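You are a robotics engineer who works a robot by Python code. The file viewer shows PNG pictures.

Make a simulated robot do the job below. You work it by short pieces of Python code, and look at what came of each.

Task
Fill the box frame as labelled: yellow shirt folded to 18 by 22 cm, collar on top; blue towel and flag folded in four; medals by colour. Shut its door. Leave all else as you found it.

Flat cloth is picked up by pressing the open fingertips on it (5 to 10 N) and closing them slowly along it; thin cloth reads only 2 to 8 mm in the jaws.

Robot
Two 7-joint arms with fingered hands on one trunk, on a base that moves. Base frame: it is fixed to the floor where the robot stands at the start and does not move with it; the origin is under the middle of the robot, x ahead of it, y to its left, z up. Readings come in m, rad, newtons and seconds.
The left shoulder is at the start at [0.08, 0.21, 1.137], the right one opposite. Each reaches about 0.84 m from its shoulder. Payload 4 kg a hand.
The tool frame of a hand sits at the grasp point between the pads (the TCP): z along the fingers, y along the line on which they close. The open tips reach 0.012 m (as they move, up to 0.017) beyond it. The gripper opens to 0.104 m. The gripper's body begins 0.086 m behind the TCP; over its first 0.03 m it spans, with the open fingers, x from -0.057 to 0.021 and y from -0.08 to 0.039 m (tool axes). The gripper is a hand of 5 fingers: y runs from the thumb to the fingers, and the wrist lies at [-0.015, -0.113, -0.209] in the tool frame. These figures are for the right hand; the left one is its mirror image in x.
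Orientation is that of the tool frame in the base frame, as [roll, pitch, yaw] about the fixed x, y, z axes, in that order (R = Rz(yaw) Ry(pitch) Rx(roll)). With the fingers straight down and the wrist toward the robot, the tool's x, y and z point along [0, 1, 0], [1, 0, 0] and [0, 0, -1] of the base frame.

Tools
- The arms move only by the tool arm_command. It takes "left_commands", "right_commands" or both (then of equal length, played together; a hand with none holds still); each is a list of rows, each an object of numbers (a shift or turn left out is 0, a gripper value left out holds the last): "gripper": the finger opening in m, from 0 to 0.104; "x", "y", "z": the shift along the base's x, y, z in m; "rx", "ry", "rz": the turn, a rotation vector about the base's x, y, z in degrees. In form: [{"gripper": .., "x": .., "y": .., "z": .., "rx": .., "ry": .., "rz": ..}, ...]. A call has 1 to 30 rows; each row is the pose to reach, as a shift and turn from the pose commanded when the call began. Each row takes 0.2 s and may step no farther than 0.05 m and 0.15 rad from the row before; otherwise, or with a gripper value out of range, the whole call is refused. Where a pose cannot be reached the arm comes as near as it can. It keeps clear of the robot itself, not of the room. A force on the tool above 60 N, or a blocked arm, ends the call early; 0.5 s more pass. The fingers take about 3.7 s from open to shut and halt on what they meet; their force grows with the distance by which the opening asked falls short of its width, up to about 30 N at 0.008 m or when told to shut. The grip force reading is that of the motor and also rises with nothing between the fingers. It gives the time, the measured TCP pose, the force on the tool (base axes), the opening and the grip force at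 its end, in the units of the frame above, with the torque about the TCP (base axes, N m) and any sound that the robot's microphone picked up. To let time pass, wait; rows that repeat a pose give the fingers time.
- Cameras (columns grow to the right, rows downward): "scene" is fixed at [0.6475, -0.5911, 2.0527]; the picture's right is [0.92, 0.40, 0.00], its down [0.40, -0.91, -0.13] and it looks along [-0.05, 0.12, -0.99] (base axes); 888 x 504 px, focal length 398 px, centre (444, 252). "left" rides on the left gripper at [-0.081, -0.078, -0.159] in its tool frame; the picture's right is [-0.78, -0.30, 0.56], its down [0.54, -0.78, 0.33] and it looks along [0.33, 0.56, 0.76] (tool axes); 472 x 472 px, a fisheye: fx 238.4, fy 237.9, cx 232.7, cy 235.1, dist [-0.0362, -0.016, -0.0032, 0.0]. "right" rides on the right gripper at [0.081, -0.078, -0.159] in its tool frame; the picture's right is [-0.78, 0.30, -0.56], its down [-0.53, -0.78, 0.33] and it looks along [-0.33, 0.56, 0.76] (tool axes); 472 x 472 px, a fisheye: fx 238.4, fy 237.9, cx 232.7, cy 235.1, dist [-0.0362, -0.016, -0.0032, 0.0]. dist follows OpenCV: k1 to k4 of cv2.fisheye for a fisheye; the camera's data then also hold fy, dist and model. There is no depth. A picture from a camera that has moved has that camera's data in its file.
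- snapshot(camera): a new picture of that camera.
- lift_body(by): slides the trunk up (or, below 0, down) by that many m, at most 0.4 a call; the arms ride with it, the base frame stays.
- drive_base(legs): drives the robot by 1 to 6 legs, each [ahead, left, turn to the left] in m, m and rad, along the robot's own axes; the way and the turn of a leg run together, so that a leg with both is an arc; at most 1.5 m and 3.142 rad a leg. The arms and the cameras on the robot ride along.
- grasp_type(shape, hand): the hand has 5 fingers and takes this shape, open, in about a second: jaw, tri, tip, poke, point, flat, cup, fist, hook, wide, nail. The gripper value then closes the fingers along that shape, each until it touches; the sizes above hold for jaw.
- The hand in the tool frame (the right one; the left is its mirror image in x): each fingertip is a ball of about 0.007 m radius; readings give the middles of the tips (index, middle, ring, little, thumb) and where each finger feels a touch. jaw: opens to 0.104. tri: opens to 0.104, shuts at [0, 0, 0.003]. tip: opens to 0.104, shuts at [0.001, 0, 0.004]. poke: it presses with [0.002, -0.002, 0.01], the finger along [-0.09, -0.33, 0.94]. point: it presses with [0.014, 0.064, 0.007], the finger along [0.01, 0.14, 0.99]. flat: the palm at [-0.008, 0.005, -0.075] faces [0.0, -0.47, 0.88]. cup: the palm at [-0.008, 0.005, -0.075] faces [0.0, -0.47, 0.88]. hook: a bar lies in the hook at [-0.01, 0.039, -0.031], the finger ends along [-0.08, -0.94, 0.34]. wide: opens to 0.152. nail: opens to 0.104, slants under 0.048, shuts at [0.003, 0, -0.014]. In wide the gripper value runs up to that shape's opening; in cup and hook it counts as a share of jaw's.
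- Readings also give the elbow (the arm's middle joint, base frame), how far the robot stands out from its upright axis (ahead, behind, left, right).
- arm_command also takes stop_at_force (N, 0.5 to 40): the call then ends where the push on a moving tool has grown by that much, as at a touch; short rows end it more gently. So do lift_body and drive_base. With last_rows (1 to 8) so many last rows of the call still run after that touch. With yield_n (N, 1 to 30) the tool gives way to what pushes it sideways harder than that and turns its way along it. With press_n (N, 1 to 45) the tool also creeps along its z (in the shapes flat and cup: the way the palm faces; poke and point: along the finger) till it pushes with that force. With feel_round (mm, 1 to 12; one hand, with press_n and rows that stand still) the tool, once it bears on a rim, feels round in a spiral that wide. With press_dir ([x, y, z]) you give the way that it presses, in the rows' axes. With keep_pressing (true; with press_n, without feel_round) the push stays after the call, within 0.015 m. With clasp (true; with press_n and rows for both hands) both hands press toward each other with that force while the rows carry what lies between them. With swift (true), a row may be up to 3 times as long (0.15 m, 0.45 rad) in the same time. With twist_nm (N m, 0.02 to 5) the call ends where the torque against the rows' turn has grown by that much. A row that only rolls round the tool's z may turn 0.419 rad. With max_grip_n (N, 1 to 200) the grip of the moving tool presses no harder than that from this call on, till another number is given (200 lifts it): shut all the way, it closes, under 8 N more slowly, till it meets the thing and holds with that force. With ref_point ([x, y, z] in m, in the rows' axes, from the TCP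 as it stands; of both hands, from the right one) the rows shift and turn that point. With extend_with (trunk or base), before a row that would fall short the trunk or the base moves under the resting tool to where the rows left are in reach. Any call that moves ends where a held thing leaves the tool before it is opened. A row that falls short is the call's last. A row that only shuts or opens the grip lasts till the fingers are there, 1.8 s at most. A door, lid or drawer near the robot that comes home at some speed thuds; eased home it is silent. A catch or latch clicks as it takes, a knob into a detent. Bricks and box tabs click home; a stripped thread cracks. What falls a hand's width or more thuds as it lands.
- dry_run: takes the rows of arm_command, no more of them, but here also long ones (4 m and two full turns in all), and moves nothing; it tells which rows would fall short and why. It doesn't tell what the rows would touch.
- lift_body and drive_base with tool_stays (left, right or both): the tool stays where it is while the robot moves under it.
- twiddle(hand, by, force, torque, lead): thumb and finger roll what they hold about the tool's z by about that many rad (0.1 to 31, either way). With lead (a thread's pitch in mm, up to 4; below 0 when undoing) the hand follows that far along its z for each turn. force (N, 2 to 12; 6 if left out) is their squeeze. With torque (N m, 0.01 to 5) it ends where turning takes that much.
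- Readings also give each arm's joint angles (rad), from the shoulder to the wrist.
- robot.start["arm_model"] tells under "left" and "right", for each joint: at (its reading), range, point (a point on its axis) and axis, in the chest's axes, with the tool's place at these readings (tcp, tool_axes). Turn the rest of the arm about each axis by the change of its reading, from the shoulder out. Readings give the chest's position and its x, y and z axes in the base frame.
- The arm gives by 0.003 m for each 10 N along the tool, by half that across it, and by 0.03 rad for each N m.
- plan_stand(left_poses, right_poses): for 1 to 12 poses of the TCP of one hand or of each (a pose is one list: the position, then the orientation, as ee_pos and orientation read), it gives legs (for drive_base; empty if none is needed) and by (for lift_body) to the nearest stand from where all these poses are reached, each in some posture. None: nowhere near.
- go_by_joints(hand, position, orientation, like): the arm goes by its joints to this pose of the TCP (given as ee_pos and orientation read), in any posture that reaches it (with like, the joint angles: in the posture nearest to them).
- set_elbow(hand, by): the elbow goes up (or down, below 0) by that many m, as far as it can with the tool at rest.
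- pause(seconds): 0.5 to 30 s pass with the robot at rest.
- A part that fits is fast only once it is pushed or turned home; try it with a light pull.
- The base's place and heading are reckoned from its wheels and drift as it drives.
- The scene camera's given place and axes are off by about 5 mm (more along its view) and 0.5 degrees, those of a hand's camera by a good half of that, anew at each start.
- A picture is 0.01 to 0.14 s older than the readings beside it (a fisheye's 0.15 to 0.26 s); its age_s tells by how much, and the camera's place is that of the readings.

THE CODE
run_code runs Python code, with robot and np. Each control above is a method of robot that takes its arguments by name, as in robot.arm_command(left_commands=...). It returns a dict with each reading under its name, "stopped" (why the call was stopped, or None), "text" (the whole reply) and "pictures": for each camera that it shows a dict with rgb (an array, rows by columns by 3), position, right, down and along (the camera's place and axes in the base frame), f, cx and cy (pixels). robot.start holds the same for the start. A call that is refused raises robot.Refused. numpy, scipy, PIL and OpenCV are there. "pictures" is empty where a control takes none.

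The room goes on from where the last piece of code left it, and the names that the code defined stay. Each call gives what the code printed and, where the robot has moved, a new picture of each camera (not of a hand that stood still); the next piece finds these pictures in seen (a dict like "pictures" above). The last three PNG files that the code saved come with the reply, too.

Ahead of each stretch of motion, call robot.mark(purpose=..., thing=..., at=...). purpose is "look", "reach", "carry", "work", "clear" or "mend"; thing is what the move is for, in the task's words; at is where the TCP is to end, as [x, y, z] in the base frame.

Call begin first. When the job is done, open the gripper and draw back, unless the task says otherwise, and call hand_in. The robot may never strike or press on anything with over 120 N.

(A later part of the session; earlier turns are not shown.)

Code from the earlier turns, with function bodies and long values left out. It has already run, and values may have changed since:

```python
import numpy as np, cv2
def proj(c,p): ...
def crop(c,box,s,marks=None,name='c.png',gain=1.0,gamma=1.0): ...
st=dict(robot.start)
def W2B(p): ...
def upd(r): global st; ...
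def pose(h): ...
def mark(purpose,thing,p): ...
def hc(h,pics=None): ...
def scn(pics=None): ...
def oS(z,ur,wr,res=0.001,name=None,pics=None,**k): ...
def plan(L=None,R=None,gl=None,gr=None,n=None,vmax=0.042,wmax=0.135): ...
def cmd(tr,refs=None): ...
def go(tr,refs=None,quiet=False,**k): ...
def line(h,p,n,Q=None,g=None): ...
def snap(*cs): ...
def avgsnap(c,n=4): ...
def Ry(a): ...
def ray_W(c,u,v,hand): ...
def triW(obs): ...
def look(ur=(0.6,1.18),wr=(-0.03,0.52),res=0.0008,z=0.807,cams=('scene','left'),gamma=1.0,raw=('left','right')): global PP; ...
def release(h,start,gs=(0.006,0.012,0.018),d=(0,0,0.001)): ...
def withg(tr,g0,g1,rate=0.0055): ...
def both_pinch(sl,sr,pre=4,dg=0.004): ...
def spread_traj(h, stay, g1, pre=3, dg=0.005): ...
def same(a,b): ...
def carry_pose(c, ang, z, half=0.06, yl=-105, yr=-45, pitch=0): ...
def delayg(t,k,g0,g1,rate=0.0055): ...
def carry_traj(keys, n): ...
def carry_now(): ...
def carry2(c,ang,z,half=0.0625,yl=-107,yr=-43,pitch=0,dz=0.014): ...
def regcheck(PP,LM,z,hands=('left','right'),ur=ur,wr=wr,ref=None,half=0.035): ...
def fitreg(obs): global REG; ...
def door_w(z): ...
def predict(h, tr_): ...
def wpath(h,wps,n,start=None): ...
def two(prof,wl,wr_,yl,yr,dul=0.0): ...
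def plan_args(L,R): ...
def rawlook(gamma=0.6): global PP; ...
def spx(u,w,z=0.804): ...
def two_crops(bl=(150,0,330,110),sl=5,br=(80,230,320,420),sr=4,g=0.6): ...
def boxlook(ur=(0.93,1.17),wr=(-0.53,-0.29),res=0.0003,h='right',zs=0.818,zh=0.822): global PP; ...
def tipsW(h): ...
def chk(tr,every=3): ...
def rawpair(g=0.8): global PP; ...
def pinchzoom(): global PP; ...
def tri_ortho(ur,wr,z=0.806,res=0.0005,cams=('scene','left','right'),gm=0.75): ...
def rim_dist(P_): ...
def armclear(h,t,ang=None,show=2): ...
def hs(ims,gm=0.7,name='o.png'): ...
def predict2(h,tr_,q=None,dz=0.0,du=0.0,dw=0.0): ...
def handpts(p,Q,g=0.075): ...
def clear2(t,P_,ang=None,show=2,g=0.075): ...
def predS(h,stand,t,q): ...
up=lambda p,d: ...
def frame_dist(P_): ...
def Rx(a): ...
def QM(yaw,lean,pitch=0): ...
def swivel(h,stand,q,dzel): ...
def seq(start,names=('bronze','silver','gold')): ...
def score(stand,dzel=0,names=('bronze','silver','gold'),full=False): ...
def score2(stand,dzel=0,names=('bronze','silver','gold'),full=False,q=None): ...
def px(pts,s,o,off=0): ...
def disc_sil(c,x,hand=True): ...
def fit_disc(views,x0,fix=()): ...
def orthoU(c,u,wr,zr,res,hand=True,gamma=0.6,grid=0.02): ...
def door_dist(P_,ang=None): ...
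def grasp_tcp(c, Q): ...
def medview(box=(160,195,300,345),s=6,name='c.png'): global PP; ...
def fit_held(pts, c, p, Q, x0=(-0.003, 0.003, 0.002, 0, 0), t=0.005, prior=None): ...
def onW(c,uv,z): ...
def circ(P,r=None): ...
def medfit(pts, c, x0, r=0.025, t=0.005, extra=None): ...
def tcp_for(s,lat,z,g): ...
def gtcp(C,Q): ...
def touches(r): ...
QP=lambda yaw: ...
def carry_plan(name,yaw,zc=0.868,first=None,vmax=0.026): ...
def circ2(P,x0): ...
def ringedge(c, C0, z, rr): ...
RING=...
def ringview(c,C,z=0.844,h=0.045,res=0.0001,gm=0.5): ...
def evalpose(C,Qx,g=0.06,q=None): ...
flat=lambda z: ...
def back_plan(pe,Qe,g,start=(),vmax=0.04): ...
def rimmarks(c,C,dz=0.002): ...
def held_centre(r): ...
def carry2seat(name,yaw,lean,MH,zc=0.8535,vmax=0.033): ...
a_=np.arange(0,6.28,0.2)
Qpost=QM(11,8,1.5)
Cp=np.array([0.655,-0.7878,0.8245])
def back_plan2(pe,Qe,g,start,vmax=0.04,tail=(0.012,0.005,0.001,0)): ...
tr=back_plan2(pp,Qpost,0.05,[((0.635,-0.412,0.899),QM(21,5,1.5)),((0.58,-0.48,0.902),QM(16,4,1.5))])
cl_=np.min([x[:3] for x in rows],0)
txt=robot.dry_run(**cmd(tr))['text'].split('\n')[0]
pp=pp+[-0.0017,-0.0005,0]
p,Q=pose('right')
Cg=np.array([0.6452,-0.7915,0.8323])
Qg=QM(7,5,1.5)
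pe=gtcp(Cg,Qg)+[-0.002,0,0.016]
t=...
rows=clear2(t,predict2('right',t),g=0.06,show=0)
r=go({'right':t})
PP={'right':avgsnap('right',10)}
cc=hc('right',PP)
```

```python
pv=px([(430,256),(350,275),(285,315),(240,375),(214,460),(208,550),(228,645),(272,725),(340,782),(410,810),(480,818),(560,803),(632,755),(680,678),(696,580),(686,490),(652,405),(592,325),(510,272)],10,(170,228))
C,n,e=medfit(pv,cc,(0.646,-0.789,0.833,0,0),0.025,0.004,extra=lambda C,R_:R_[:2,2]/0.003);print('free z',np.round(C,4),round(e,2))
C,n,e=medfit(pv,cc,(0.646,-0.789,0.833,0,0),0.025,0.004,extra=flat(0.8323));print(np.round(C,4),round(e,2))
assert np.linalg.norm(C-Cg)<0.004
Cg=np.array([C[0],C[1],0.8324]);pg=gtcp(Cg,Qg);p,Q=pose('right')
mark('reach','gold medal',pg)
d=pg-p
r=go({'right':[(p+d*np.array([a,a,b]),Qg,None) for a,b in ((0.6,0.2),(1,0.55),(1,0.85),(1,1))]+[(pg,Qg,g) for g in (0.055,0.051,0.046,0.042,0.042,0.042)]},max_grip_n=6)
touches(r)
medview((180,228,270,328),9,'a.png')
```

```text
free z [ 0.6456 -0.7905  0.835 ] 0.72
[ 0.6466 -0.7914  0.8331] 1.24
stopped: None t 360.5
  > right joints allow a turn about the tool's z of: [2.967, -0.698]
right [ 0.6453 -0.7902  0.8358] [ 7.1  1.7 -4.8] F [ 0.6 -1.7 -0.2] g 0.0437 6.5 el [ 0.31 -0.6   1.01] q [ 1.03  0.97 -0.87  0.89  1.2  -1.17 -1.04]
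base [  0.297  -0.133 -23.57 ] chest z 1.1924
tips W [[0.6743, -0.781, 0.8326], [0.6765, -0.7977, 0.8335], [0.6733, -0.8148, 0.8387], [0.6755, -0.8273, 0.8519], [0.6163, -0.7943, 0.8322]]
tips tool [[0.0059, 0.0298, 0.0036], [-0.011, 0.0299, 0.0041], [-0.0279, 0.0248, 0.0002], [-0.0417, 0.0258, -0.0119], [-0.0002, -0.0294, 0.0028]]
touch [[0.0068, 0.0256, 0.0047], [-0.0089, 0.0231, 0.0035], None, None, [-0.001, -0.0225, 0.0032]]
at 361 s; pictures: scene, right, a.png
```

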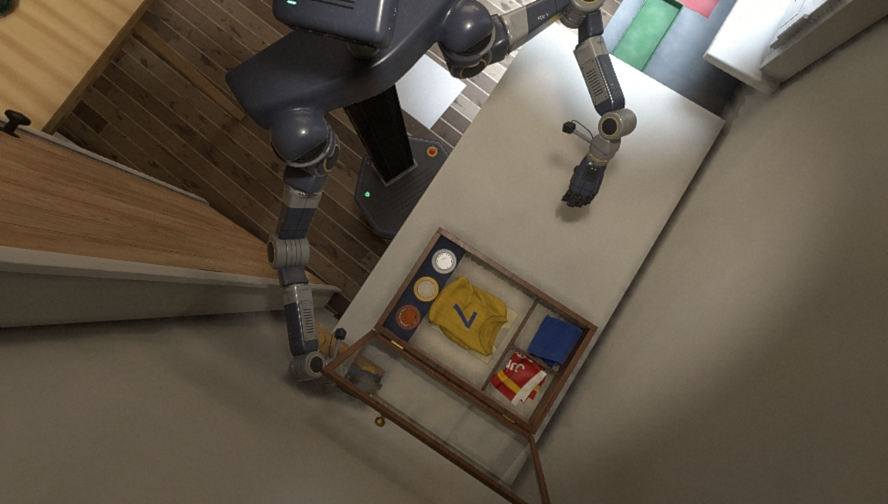

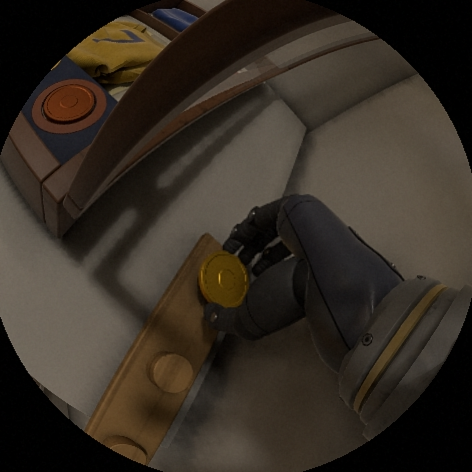

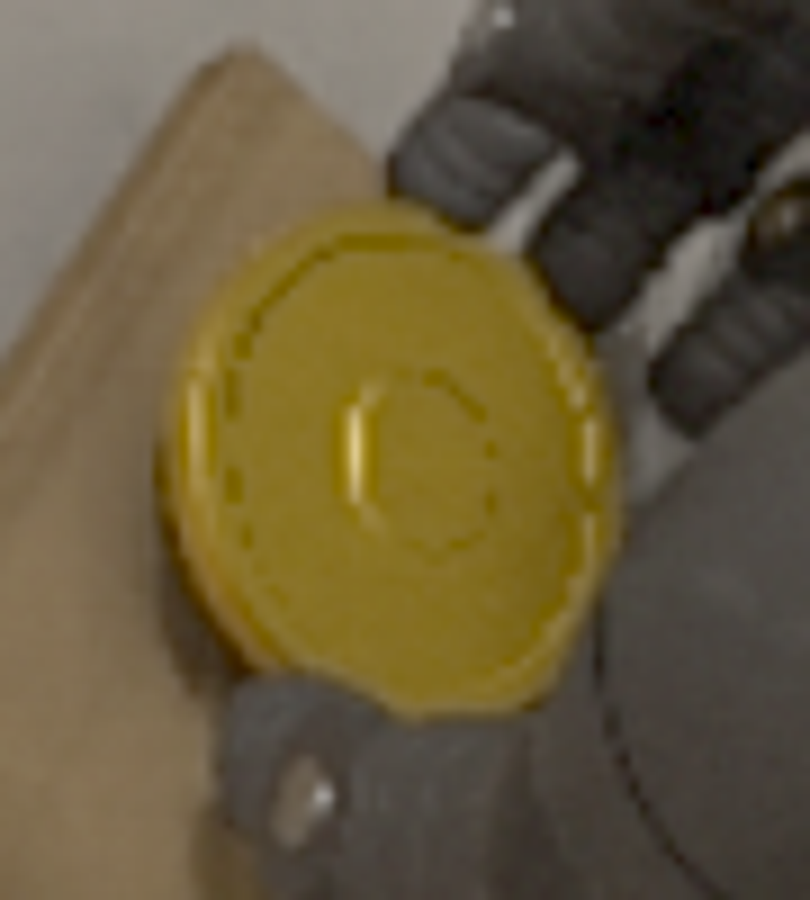

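```python
MH=np.array([-0.0009,0.0015,0.0033])
def carry2gold(yaw,lean,MH,zc=0.8533,vmax=0.033):
    Qy=lambda y_:QM(y_,lean,1.5);Qe=Qy(yaw);pe=np.r_[RING['gold'][:2],zc]-Qe@MH;p,Q=pose('right')
    wps=[(p+[-0.003,0,0.016],Q),((0.575,-0.783,0.872),Qy(7)),((0.528,-0.745,0.882),Qy(6)),((0.514,-0.675,0.893),Qy(6)),((0.528,-0.61,0.899),Qy(9)),
         (pe+[-0.078,-0.052,0.043],Qy(yaw-7)),(pe+[-0.024,-0.012,0.037],Qy(yaw-1)),(pe+[-0.001,-0.001,0.018],Qe),(pe+[0,0,0.008],Qe)]
    t=[(p+[0,0,0.004],Q,None)]+plan(R=wps,vmax=vmax)['right']+[(pe+[0,0,0.003],Qe,None),(pe,Qe,None)]
    return {'right':t},pe,Qe
tr,pe,Qe=carry2gold(21,5,MH)
rows=clear2(tr['right'],predict2('right',tr['right']),g=0.048,show=0);cl_=np.min([x[:3] for x in rows],0);print(len(rows),cl_)
rc_=min(min(rim_dist(x)-r_ for x,r_ in handpts(p_,Q_,0.048)) for p_,Q_,_ in tr['right'][:-6]);print('rim',rc_)
txt=robot.dry_run(**cmd(tr))['text'].split('\n')[0];print(txt)
if cl_.min()>0.01 and rc_>0.01 and 'every row' in txt:
    mark('carry','gold medal',pe)
    r=go(tr);touches(r)
    PP={'right':avgsnap('right',10)};cc=hc('right',PP)
    mk=np.vstack([proj(cc,W2B(RING['gold']+np.c_[k*np.cos(a_),k*np.sin(a_),0*a_])) for k in (0.0265,0.0369)])
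    crop(PP['right'],(172,228,282,338),8,mk,'a.png',gamma=0.55,gain=1.0)
    p,Q=pose('right');print('medal',np.round(p+Q@held_centre(r),4),RING['gold'])
```

```text
24 [0.0178 0.0096 0.0612]
rim 0.0200838877599896
every row is in reach
at 361 s; pictures: scene
```

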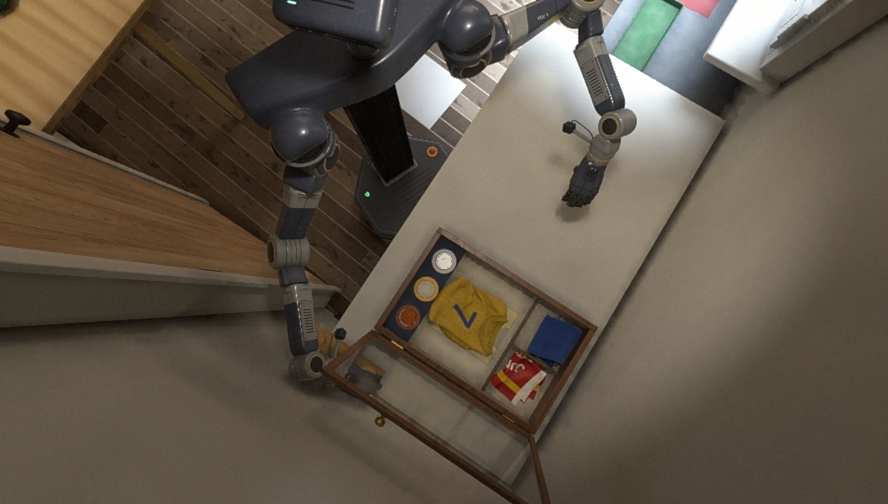

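```python
mark('carry','gold medal',pe)
r=go(tr);touches(r)
PP={'right':avgsnap('right',10)};cc=hc('right',PP)
mk=np.vstack([proj(cc,W2B(RING['gold']+np.c_[k*np.cos(a_),k*np.sin(a_),0*a_])) for k in (0.0265,0.0369)])
crop(PP['right'],(172,228,282,338),8,mk,'a.png',gamma=0.55,gain=1.0)
p,Q=pose('right');print('medal',np.round(p+Q@held_centre(r),4),np.round(p+Q@MH,4),RING['gold'])
```

```text
stopped: None t 365.6
  > right joints allow a turn about the tool's z of: [1.92, -3.142]
right [ 0.6593 -0.4845  0.8571] [20.8  1.6 -5.1] F [ 1.  -1.2 -1.5] g 0.0437 6.1 el [ 0.28 -0.5   0.93] q [ 1.13  0.53 -1.23  1.85  0.78 -1.34 -0.49]
base [  0.297  -0.133 -23.57 ] chest z 1.1923
tips W [[0.6853, -0.4687, 0.8538], [0.6913, -0.4845, 0.8548], [0.6923, -0.5017, 0.8601], [0.6974, -0.5133, 0.8734], [0.6321, -0.4954, 0.8535]]
tips tool [[0.0059, 0.0298, 0.0036], [-0.011, 0.0299, 0.0041], [-0.0279, 0.0248, 0.0002], [-0.0417, 0.0258, -0.0119], [-0.0002, -0.0294, 0.0028]]
touch [[0.006, 0.0245, 0.0039], [-0.0087, 0.0237, 0.0047], None, None, [-0.0003, -0.0235, 0.0034]]
medal [ 0.6603 -0.4846  0.8533] [ 0.6612 -0.4851  0.8539] [ 0.6606 -0.4861  0.844 ]
at 366 s; pictures: scene, right, a.png
```

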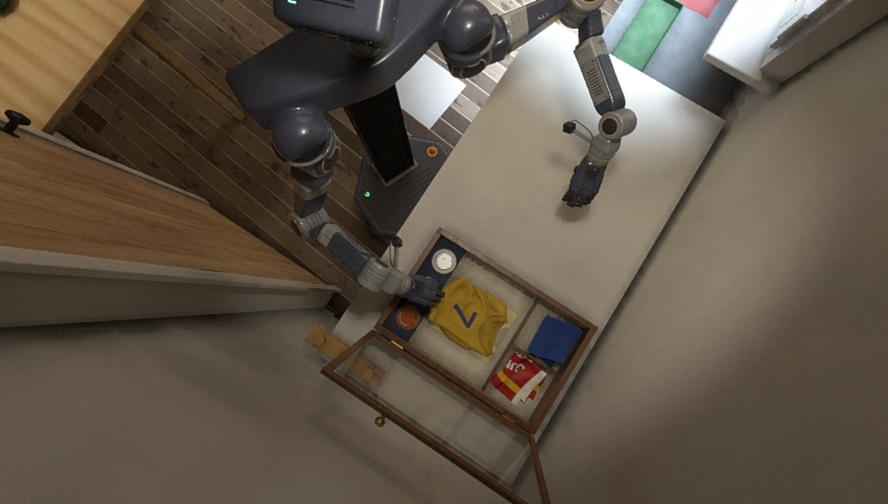

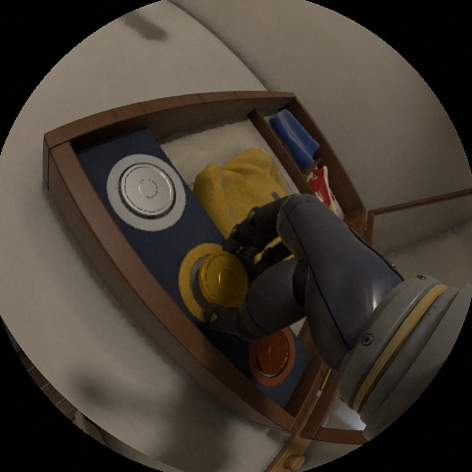

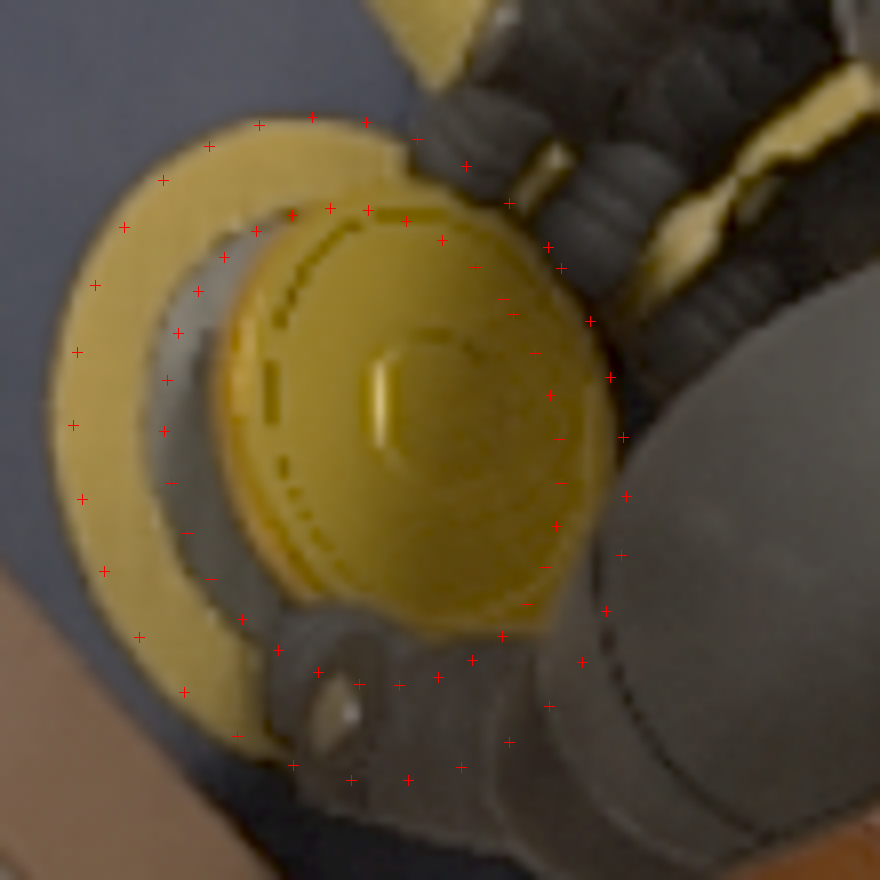

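```python
r=robot.pause(seconds=0.5);upd(r)
PP={'right':avgsnap('right',10)};cc=hc('right',PP)
mk=np.vstack([proj(cc,W2B(RING['gold']+np.c_[k*np.cos(a_),k*np.sin(a_),0*a_])) for k in (0.0265,0.0369)])
crop(PP['right'],(172,228,282,338),8,mk,'a.png',gamma=0.55,gain=1.0)
p,Q=pose('right');print(p,'medal',np.round(p+Q@MH,4),RING['gold'])
e=ringedge(cc,RING['silver'],0.844,(0.033,0.041));print('silver ring',circ2([onW(cc,q,0.844) for q in e],RING['silver']))
```

```text
[ 0.6596 -0.485   0.8565] medal [ 0.6615 -0.4855  0.8533] [ 0.6606 -0.4861  0.844 ]
silver ring (array([ 0.6609, -0.3864,  0.0367]), 0.0004)
at 366 s; pictures: scene, a.png
```

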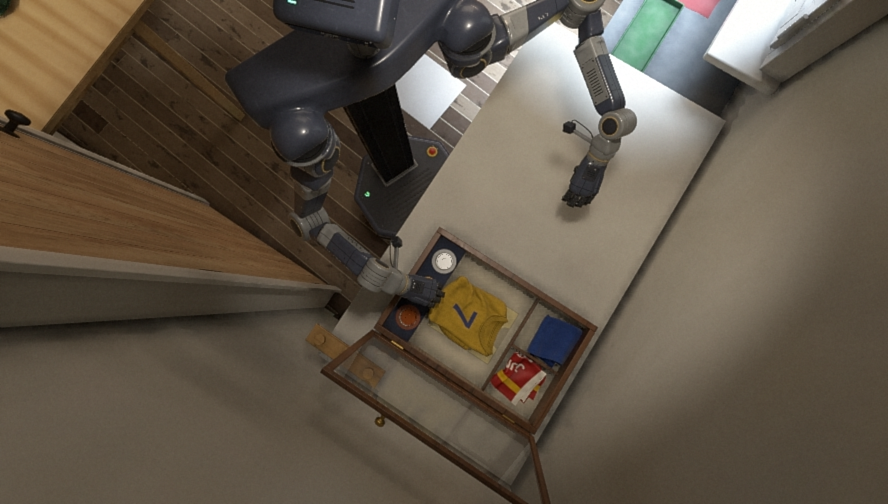

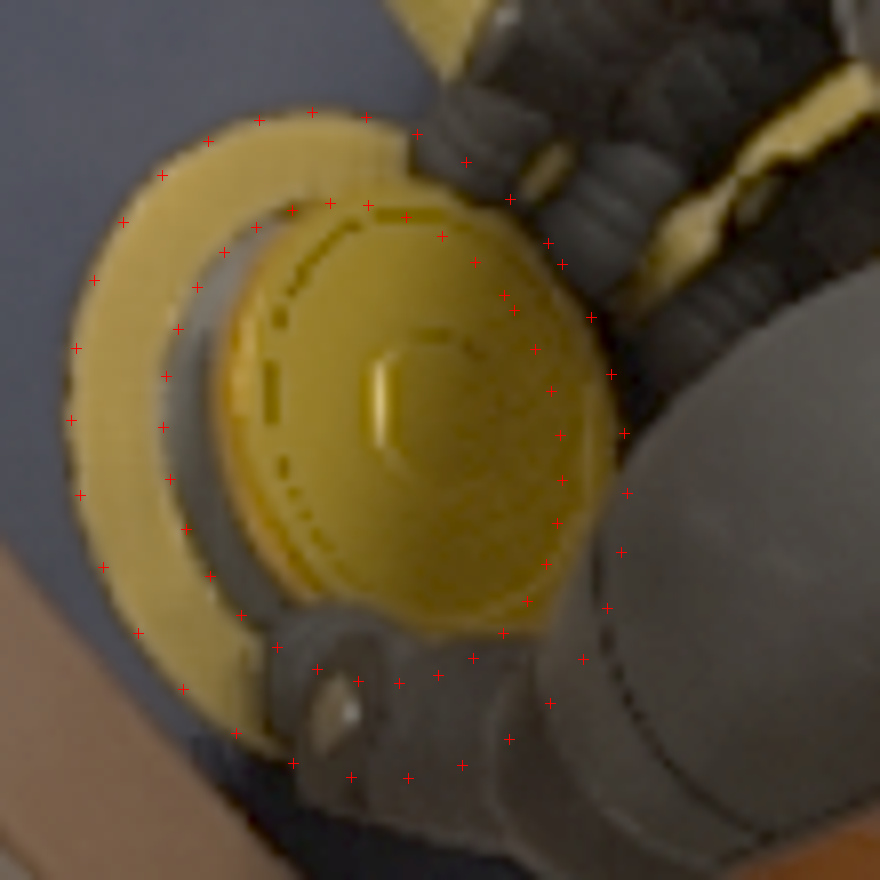

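```python
p0_=p+[-0.0011,-0.0001,-0.0006]
mark('clear','gold medal',p0_+[-0.002,-0.002,0.034])
r=go({'right':[(p0_,Qe,0.049),(p0_,Qe,0.054),(p0_,Qe,0.054),(p0_+[0.001,0,0.007],Qe,0.054),(p0_+[0.001,0,0.02],Qe,0.054),(p0_+[-0.001,-0.001,0.031],Qe,0.054),(p0_+[-0.002,-0.002,0.034],Qe,0.054)]})
PP={'right':avgsnap('right',12)};cc=hc('right',PP)
hs([ringview(cc,RING[n_],res=0.00015) for n_ in ('silver','gold','bronze')],1.0,'a.png')
```

```text
stopped: None t 368.4
  > right joints allow a turn about the tool's z of: [1.745, -3.142]
right [ 0.6565 -0.4864  0.89  ] [20.8  1.5 -5.1] F [ 1.2 -1.3 -1. ] g 0.0541 0.1 el [ 0.28 -0.53  0.94] q [ 1.09  0.62 -1.19  1.9   0.84 -1.4  -0.41]
base [  0.297  -0.133 -23.57 ] chest z 1.1918
at 368 s; pictures: scene, right, a.png
```

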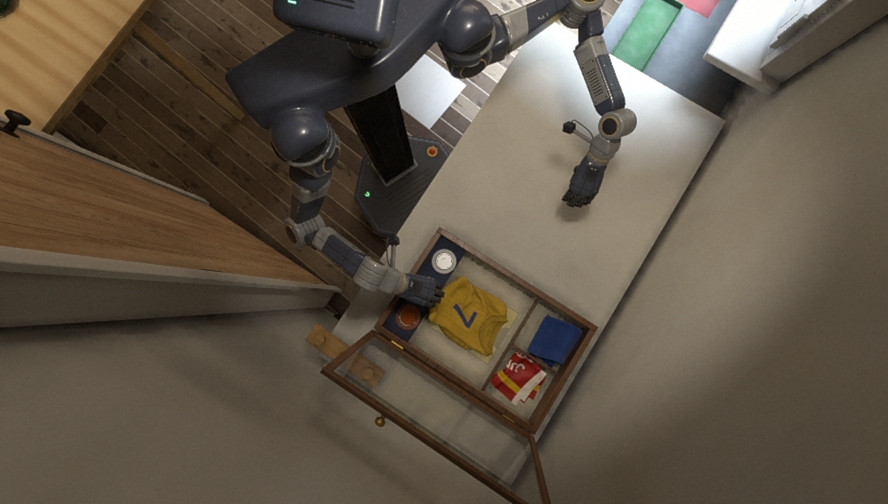

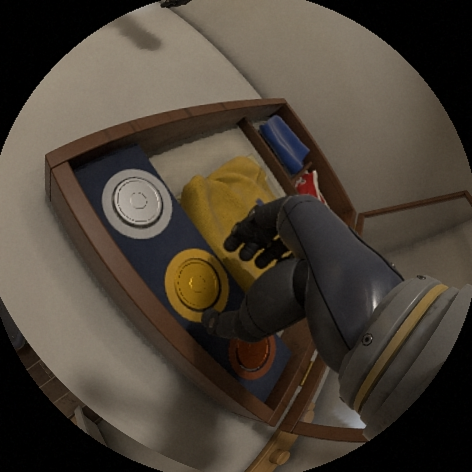

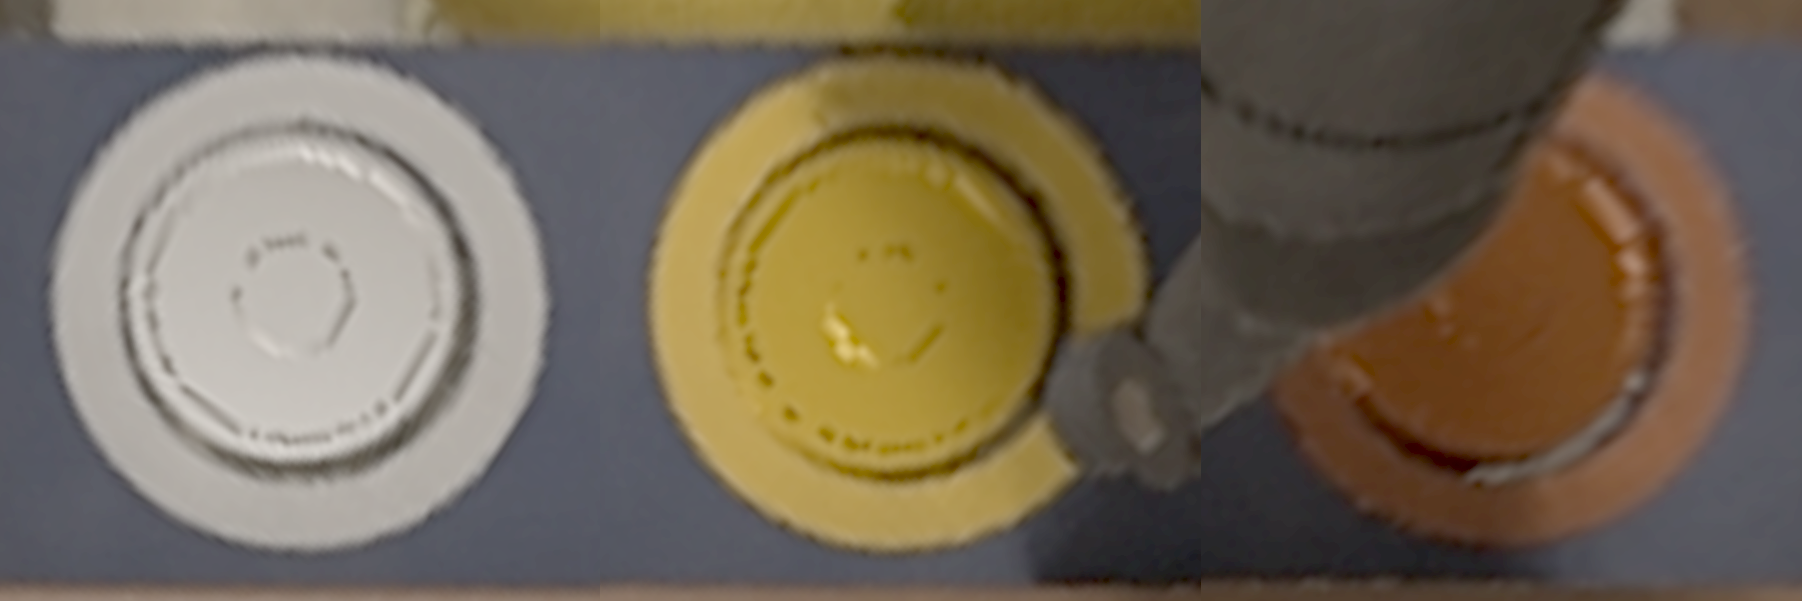

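```python
Cp=np.array([0.5568,-0.7885,0.8245]);pp=gtcp(Cp,Qpost)
tr=back_plan2(pp,Qpost,0.05,[((0.632,-0.5,0.899),QM(20,5,1.5)),((0.575,-0.54,0.902),QM(15,4,1.5))])
rows=clear2(tr['right'],predict2('right',tr['right']),g=0.052,show=2);cl_=np.min([x[:3] for x in rows],0);print(len(rows),cl_)
rc_=min(min(rim_dist(x)-r_ for x,r_ in handpts(p_,Q_,0.052)) for p_,Q_,_ in tr['right']);print('rim',rc_)
txt=robot.dry_run(**cmd(tr))['text'].split('\n')[0];print(txt)
if cl_.min()>0.012 and rc_>0.008 and 'every row' in txt:
    mark('reach','medal stand',pp)
    r=go(tr)
    PP={'right':avgsnap('right',10)};cc=hc('right',PP)
    crop(PP['right'],(160,170,300,340),6,proj(cc,W2B(np.r_[Cp[:2],0.8302]+np.c_[0.016*np.cos(a_),0.016*np.sin(a_),0*a_])),'a.png',gamma=0.55)
```

```text
door 0.136 wall 0.275 frame 0.152 [ 0.64 -0.49  0.9 ] el [ 0.28 -0.52  0.94] [ 1.15  0.62 -1.18  1.92  0.87 -1.43 -0.43] 0.0000
door 0.115 wall 0.257 frame 0.170 [ 0.6  -0.52  0.9 ] el [ 0.24 -0.5   0.94] [ 1.34  0.57 -1.19  1.99  0.91 -1.51 -0.51] 0.0000
door 0.066 wall 0.218 frame 0.168 [ 0.55 -0.57  0.9 ] el [ 0.22 -0.48  0.93] [ 1.56  0.54 -1.15  2.    0.98 -1.58 -0.64] 0.0000
door 0.021 wall 0.158 frame 0.116 [ 0.51 -0.64  0.9 ] el [ 0.2  -0.49  0.94] [ 1.63  0.61 -1.06  1.85  1.07 -1.57 -0.76] 0.0000
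door 0.026 wall 0.087 frame 0.068 [ 0.51 -0.71  0.89] el [ 0.2  -0.53  0.97] [ 1.54  0.75 -0.98  1.57  1.15 -1.48 -0.89] 0.0000
door 0.050 wall 0.036 frame 0.054 [ 0.54 -0.77  0.88] el [ 0.22 -0.57  0.99] [ 1.39  0.87 -0.94  1.29  1.21 -1.39 -1.04] 0.0000
door 0.061 wall 0.016 frame 0.059 [ 0.56 -0.79  0.85] el [ 0.24 -0.58  0.99] [ 1.31  0.89 -0.93  1.13  1.23 -1.3  -1.16] 0.0000
door 0.063 wall 0.016 frame 0.062 [ 0.56 -0.79  0.83] el [ 0.24 -0.57  0.99] [ 1.31  0.87 -0.94  1.11  1.22 -1.27 -1.19] 0.0001
door 0.064 wall 0.016 frame 0.063 [ 0.56 -0.79  0.83] el [ 0.24 -0.57  0.99] [ 1.3   0.86 -0.94  1.1   1.22 -1.26 -1.2 ] 0.0000
door 0.064 wall 0.016 frame 0.063 [ 0.56 -0.79  0.83] el [ 0.24 -0.57  0.99] [ 1.3   0.86 -0.94  1.1   1.22 -1.26 -1.2 ] 0.0000
17 [0.021  0.0165 0.0543]
rim 0.018368958711733614
every row is in reach
stopped: None t 372.1
  > right joints allow a turn about the tool's z of: [4.014, -1.396]
right [ 0.5556 -0.7882  0.8278] [11.3  1.2 -8.1] F [ 0.7 -1.  -0.4] g 0.0502 0.1 el [ 0.24 -0.57  0.98] q [ 1.3   0.85 -0.92  1.11  1.2  -1.28 -1.21]
base [  0.297  -0.133 -23.57 ] chest z 1.1923
at 372 s; pictures: scene, right, a.png
```

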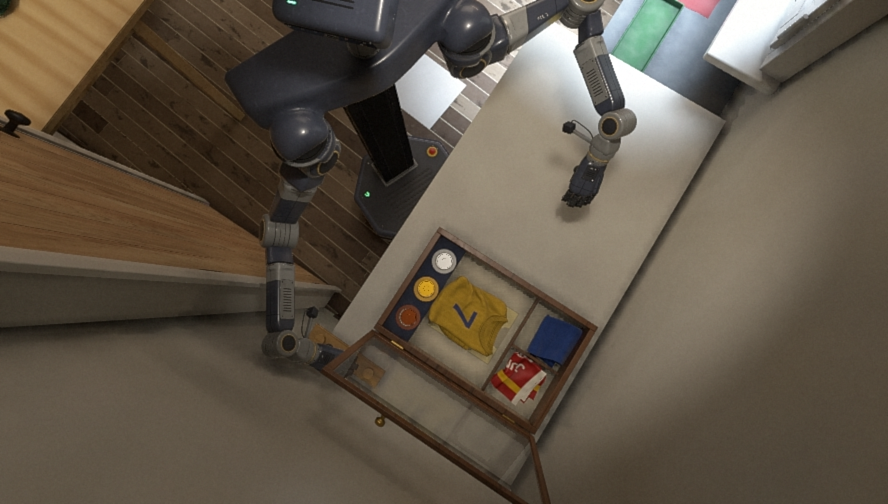

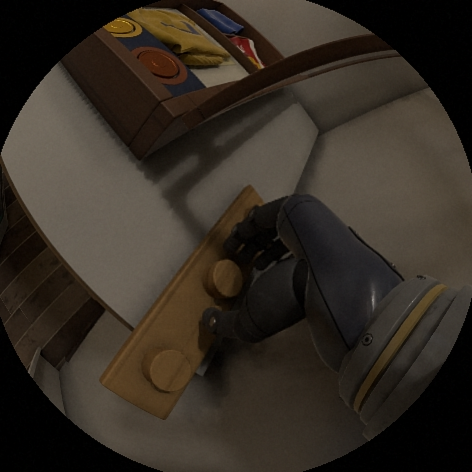

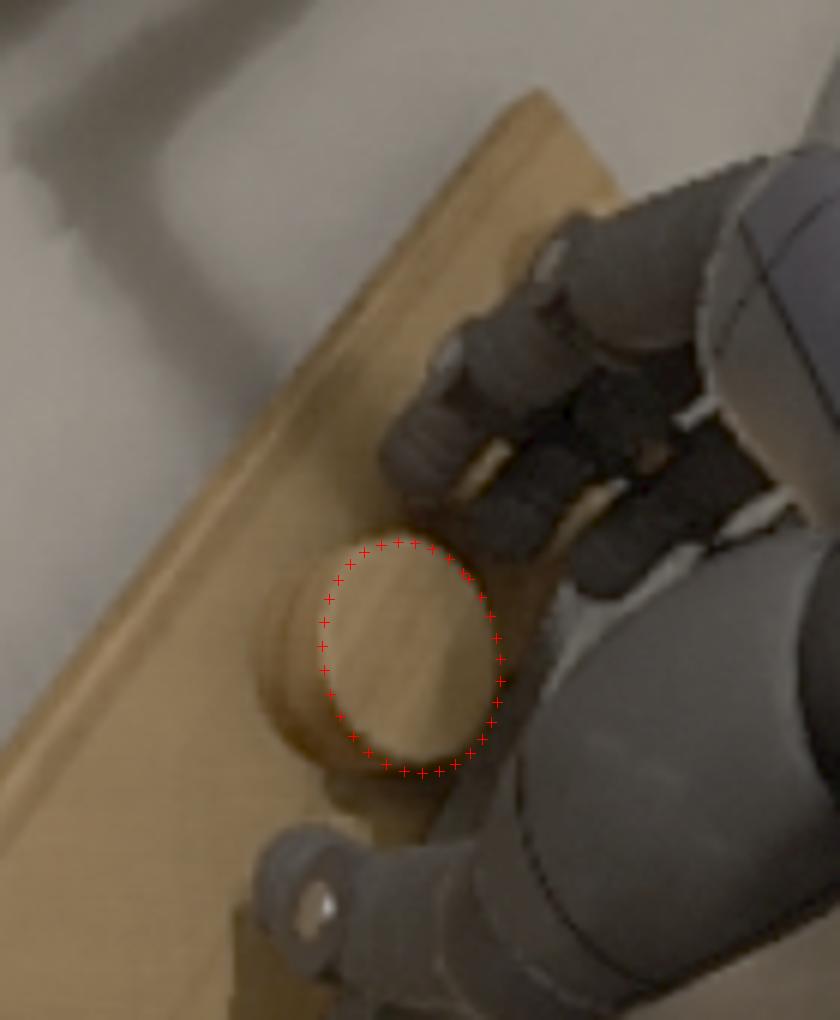

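```python
pp=pp+[0.0005,0.0008,0]
mark('reach','medal stand',pp)
r=go({'right':[(pp,Qpost,g) for g in (0.044,0.038,0.032,0.027,0.024,0.024)]},max_grip_n=6,quiet=True);touches(r)
if r.get('right_touch') and r['right_touch'][4] is not None:
    n=10;s=(1-np.cos(np.pi*np.arange(1,n+1)/n))/2
    mark('work','medal stand',pp+[0.089,0,0])
    r=go({'right':[(pp+[0.089*a,0,0],Qpost,None) for a in s]});touches(r)
PP={'right':avgsnap('right',6),'scene':avgsnap('scene',10),'left':avgsnap('left',8)}
a=oS(0.813,(0.48,0.82),(-0.86,-0.72),0.0005,None,PP)[0];b=oS(0.813,(0.48,0.82),(-0.86,-0.72),0.0005,None,robot.start['pictures'])[0]
hs([a,b],0.8,'a.png')
crop(PP['left'],(0,0,472,472),2,None,'b.png',gamma=0.6)
```

```text
tips W [[0.5761, -0.7769, 0.8245], [0.5798, -0.7931, 0.8264], [0.5772, -0.8107, 0.8324], [0.5804, -0.8241, 0.8471], [0.5383, -0.7898, 0.8256]]
tips tool [[0.006, 0.0211, 0.0034], [-0.0107, 0.0217, 0.0038], [-0.0282, 0.0161, 0.0], [-0.0438, 0.0171, -0.0127], [0.0002, -0.0184, 0.002]]
touch [[0.0043, 0.0159, 0.0041], [-0.0088, 0.0173, 0.0037], None, None, [0.0, -0.0129, 0.0034]]
stopped: None t 377.2
  > right joints allow a turn about the tool's z of: [2.967, -0.698]
right [ 0.6462 -0.7859  0.828 ] [10.8  1.6 -7.9] F [-0.5 -1.8  1.7] g 0.0255 5.5 el [ 0.3  -0.59  1.01] q [ 1.04  0.95 -0.9   0.91  1.21 -1.14 -1.12]
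base [  0.297  -0.133 -23.57 ] chest z 1.1926
tips W [[0.666, -0.7766, 0.8244], [0.6697, -0.7928, 0.8263], [0.6671, -0.8104, 0.8323], [0.6703, -0.8237, 0.8471], [0.6287, -0.7906, 0.8256]]
tips tool [[0.006, 0.0211, 0.0034], [-0.0107, 0.0217, 0.0038], [-0.0282, 0.0161, 0.0], [-0.0438, 0.0171, -0.0127], [-0.001, -0.0181, 0.002]]
touch [[0.0036, 0.0166, 0.0031], [-0.009, 0.0168, 0.0036], None, None, [0.0003, -0.0137, 0.0033]]
at 377 s; pictures: scene, right, a.png, b.png
```

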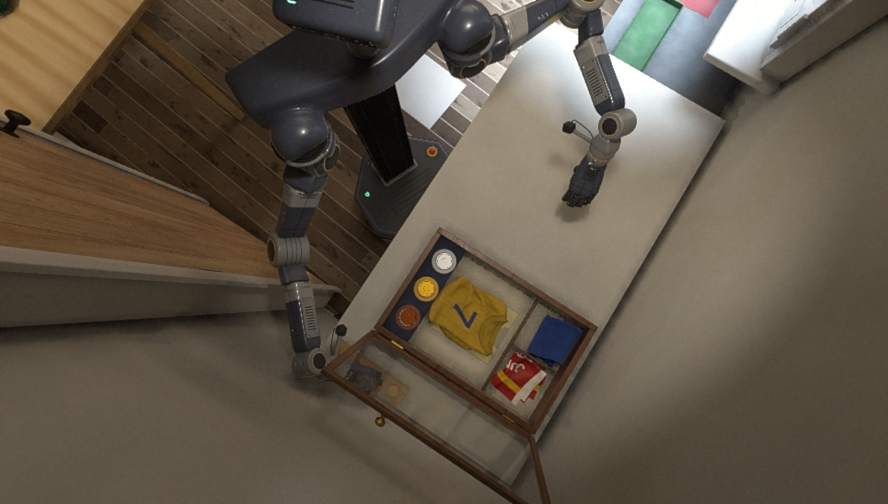

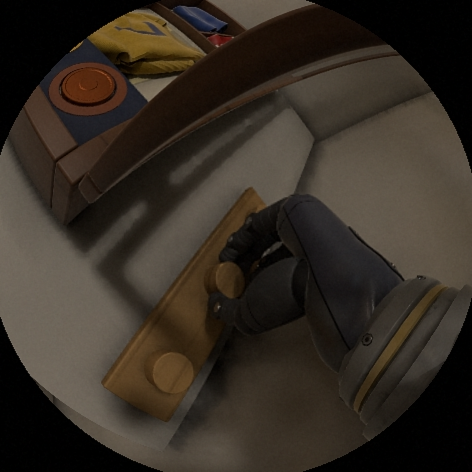

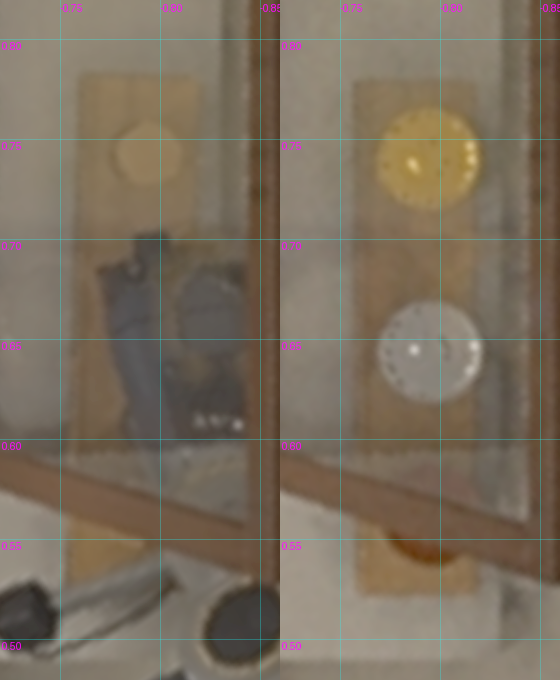

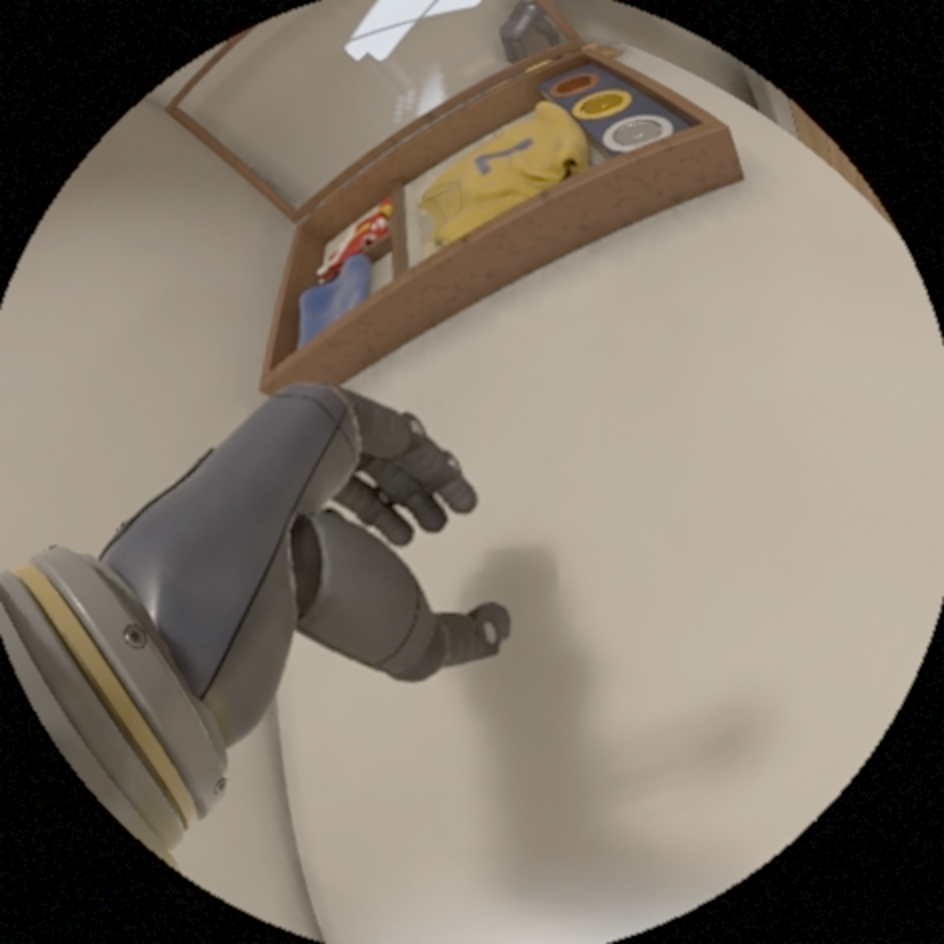

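```python
PP['scene']=avgsnap('scene',16)
oS(0.835,(0.58,1.16),(-0.68,-0.29),0.0005,None,PP)[0].save('a.png')
crop(PP['scene'],(355,395,415,445),16,None,'b.png',gamma=0.7)
cS=scn(PP)
for z in (1.17,1.18,1.19,1.2,1.21):
    o,d=ray_W(cS,379.6,421.6,False);print(z,np.round(o+d*(z-o[2])/d[2],4))
print(st['trunk travel left (down, up)'])
```

```text
1.17 [ 0.7529 -0.7711  1.17  ]
1.18 [ 0.7527 -0.7678  1.18  ]
1.19 [ 0.7525 -0.7645  1.19  ]
1.2 [ 0.7522 -0.7612  1.2   ]
1.21 [ 0.752  -0.7578  1.21  ]
[-0.567, 0.273]
at 377 s; pictures: a.png, b.png
```

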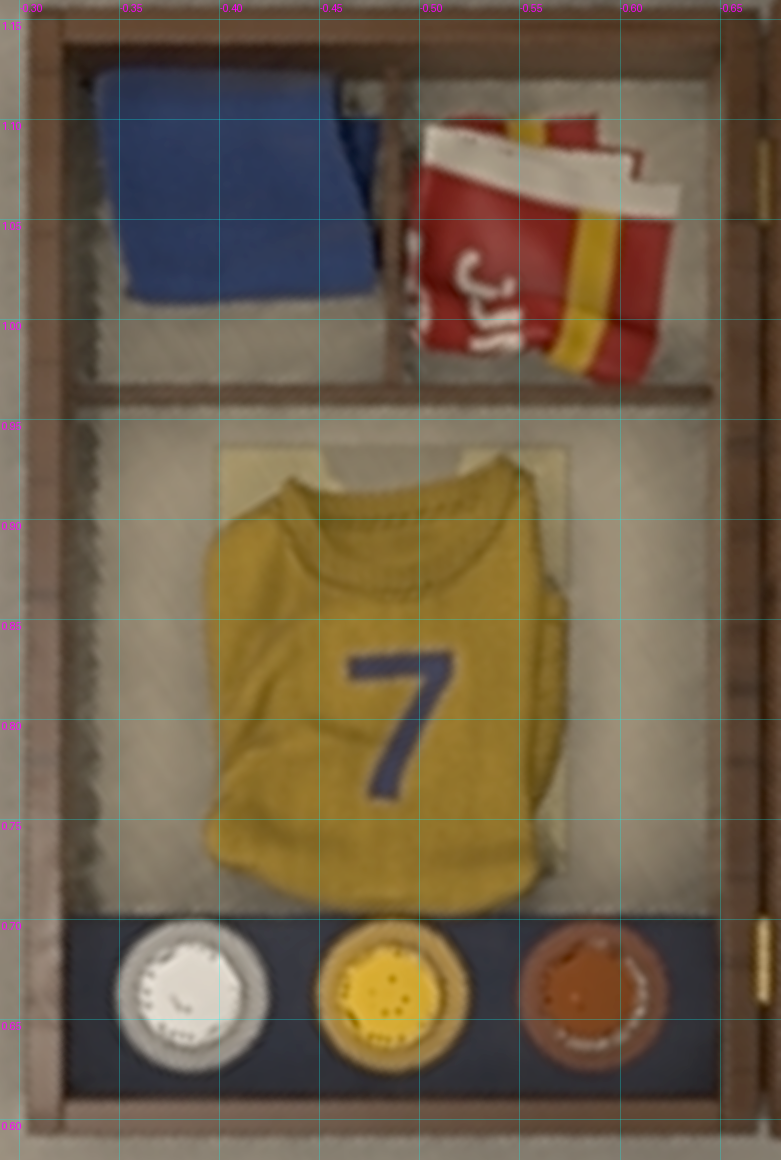

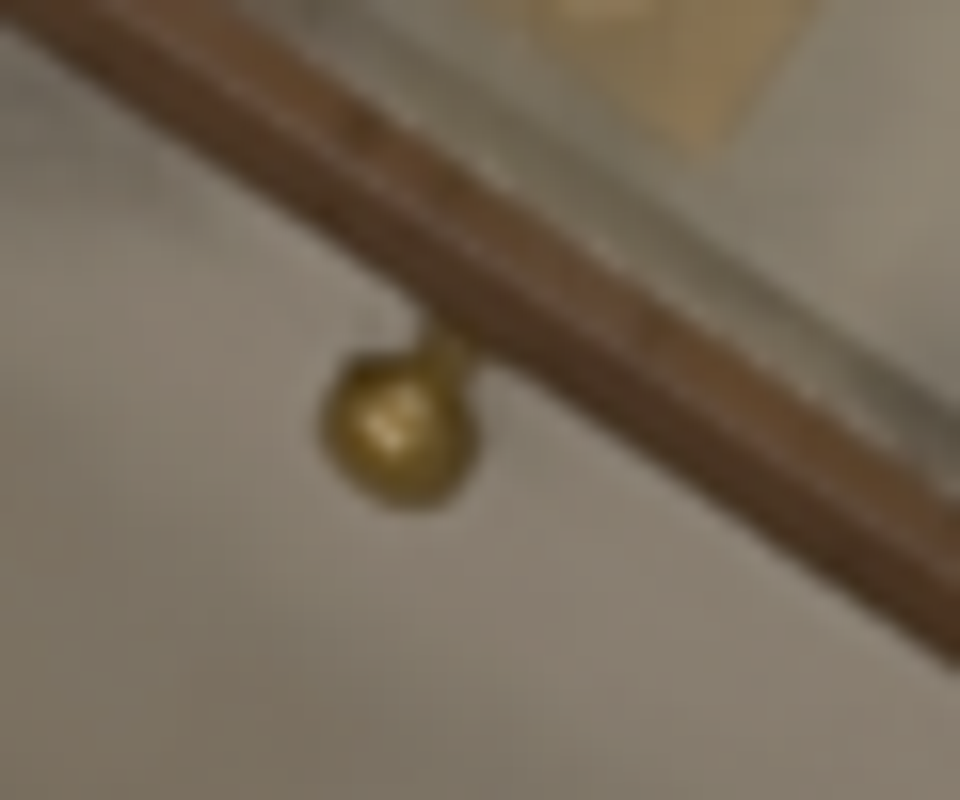

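```python
oS(0.803,(0.47,1.2),(-0.7,0.52),0.001,None,robot.start['pictures'])[0].save('a.png')
oS(0.825,(0.94,1.16),(-0.68,-0.29),0.0003,None,PP)[0].save('b.png')
```

```text
at 377 s; pictures: a.png, b.png
```

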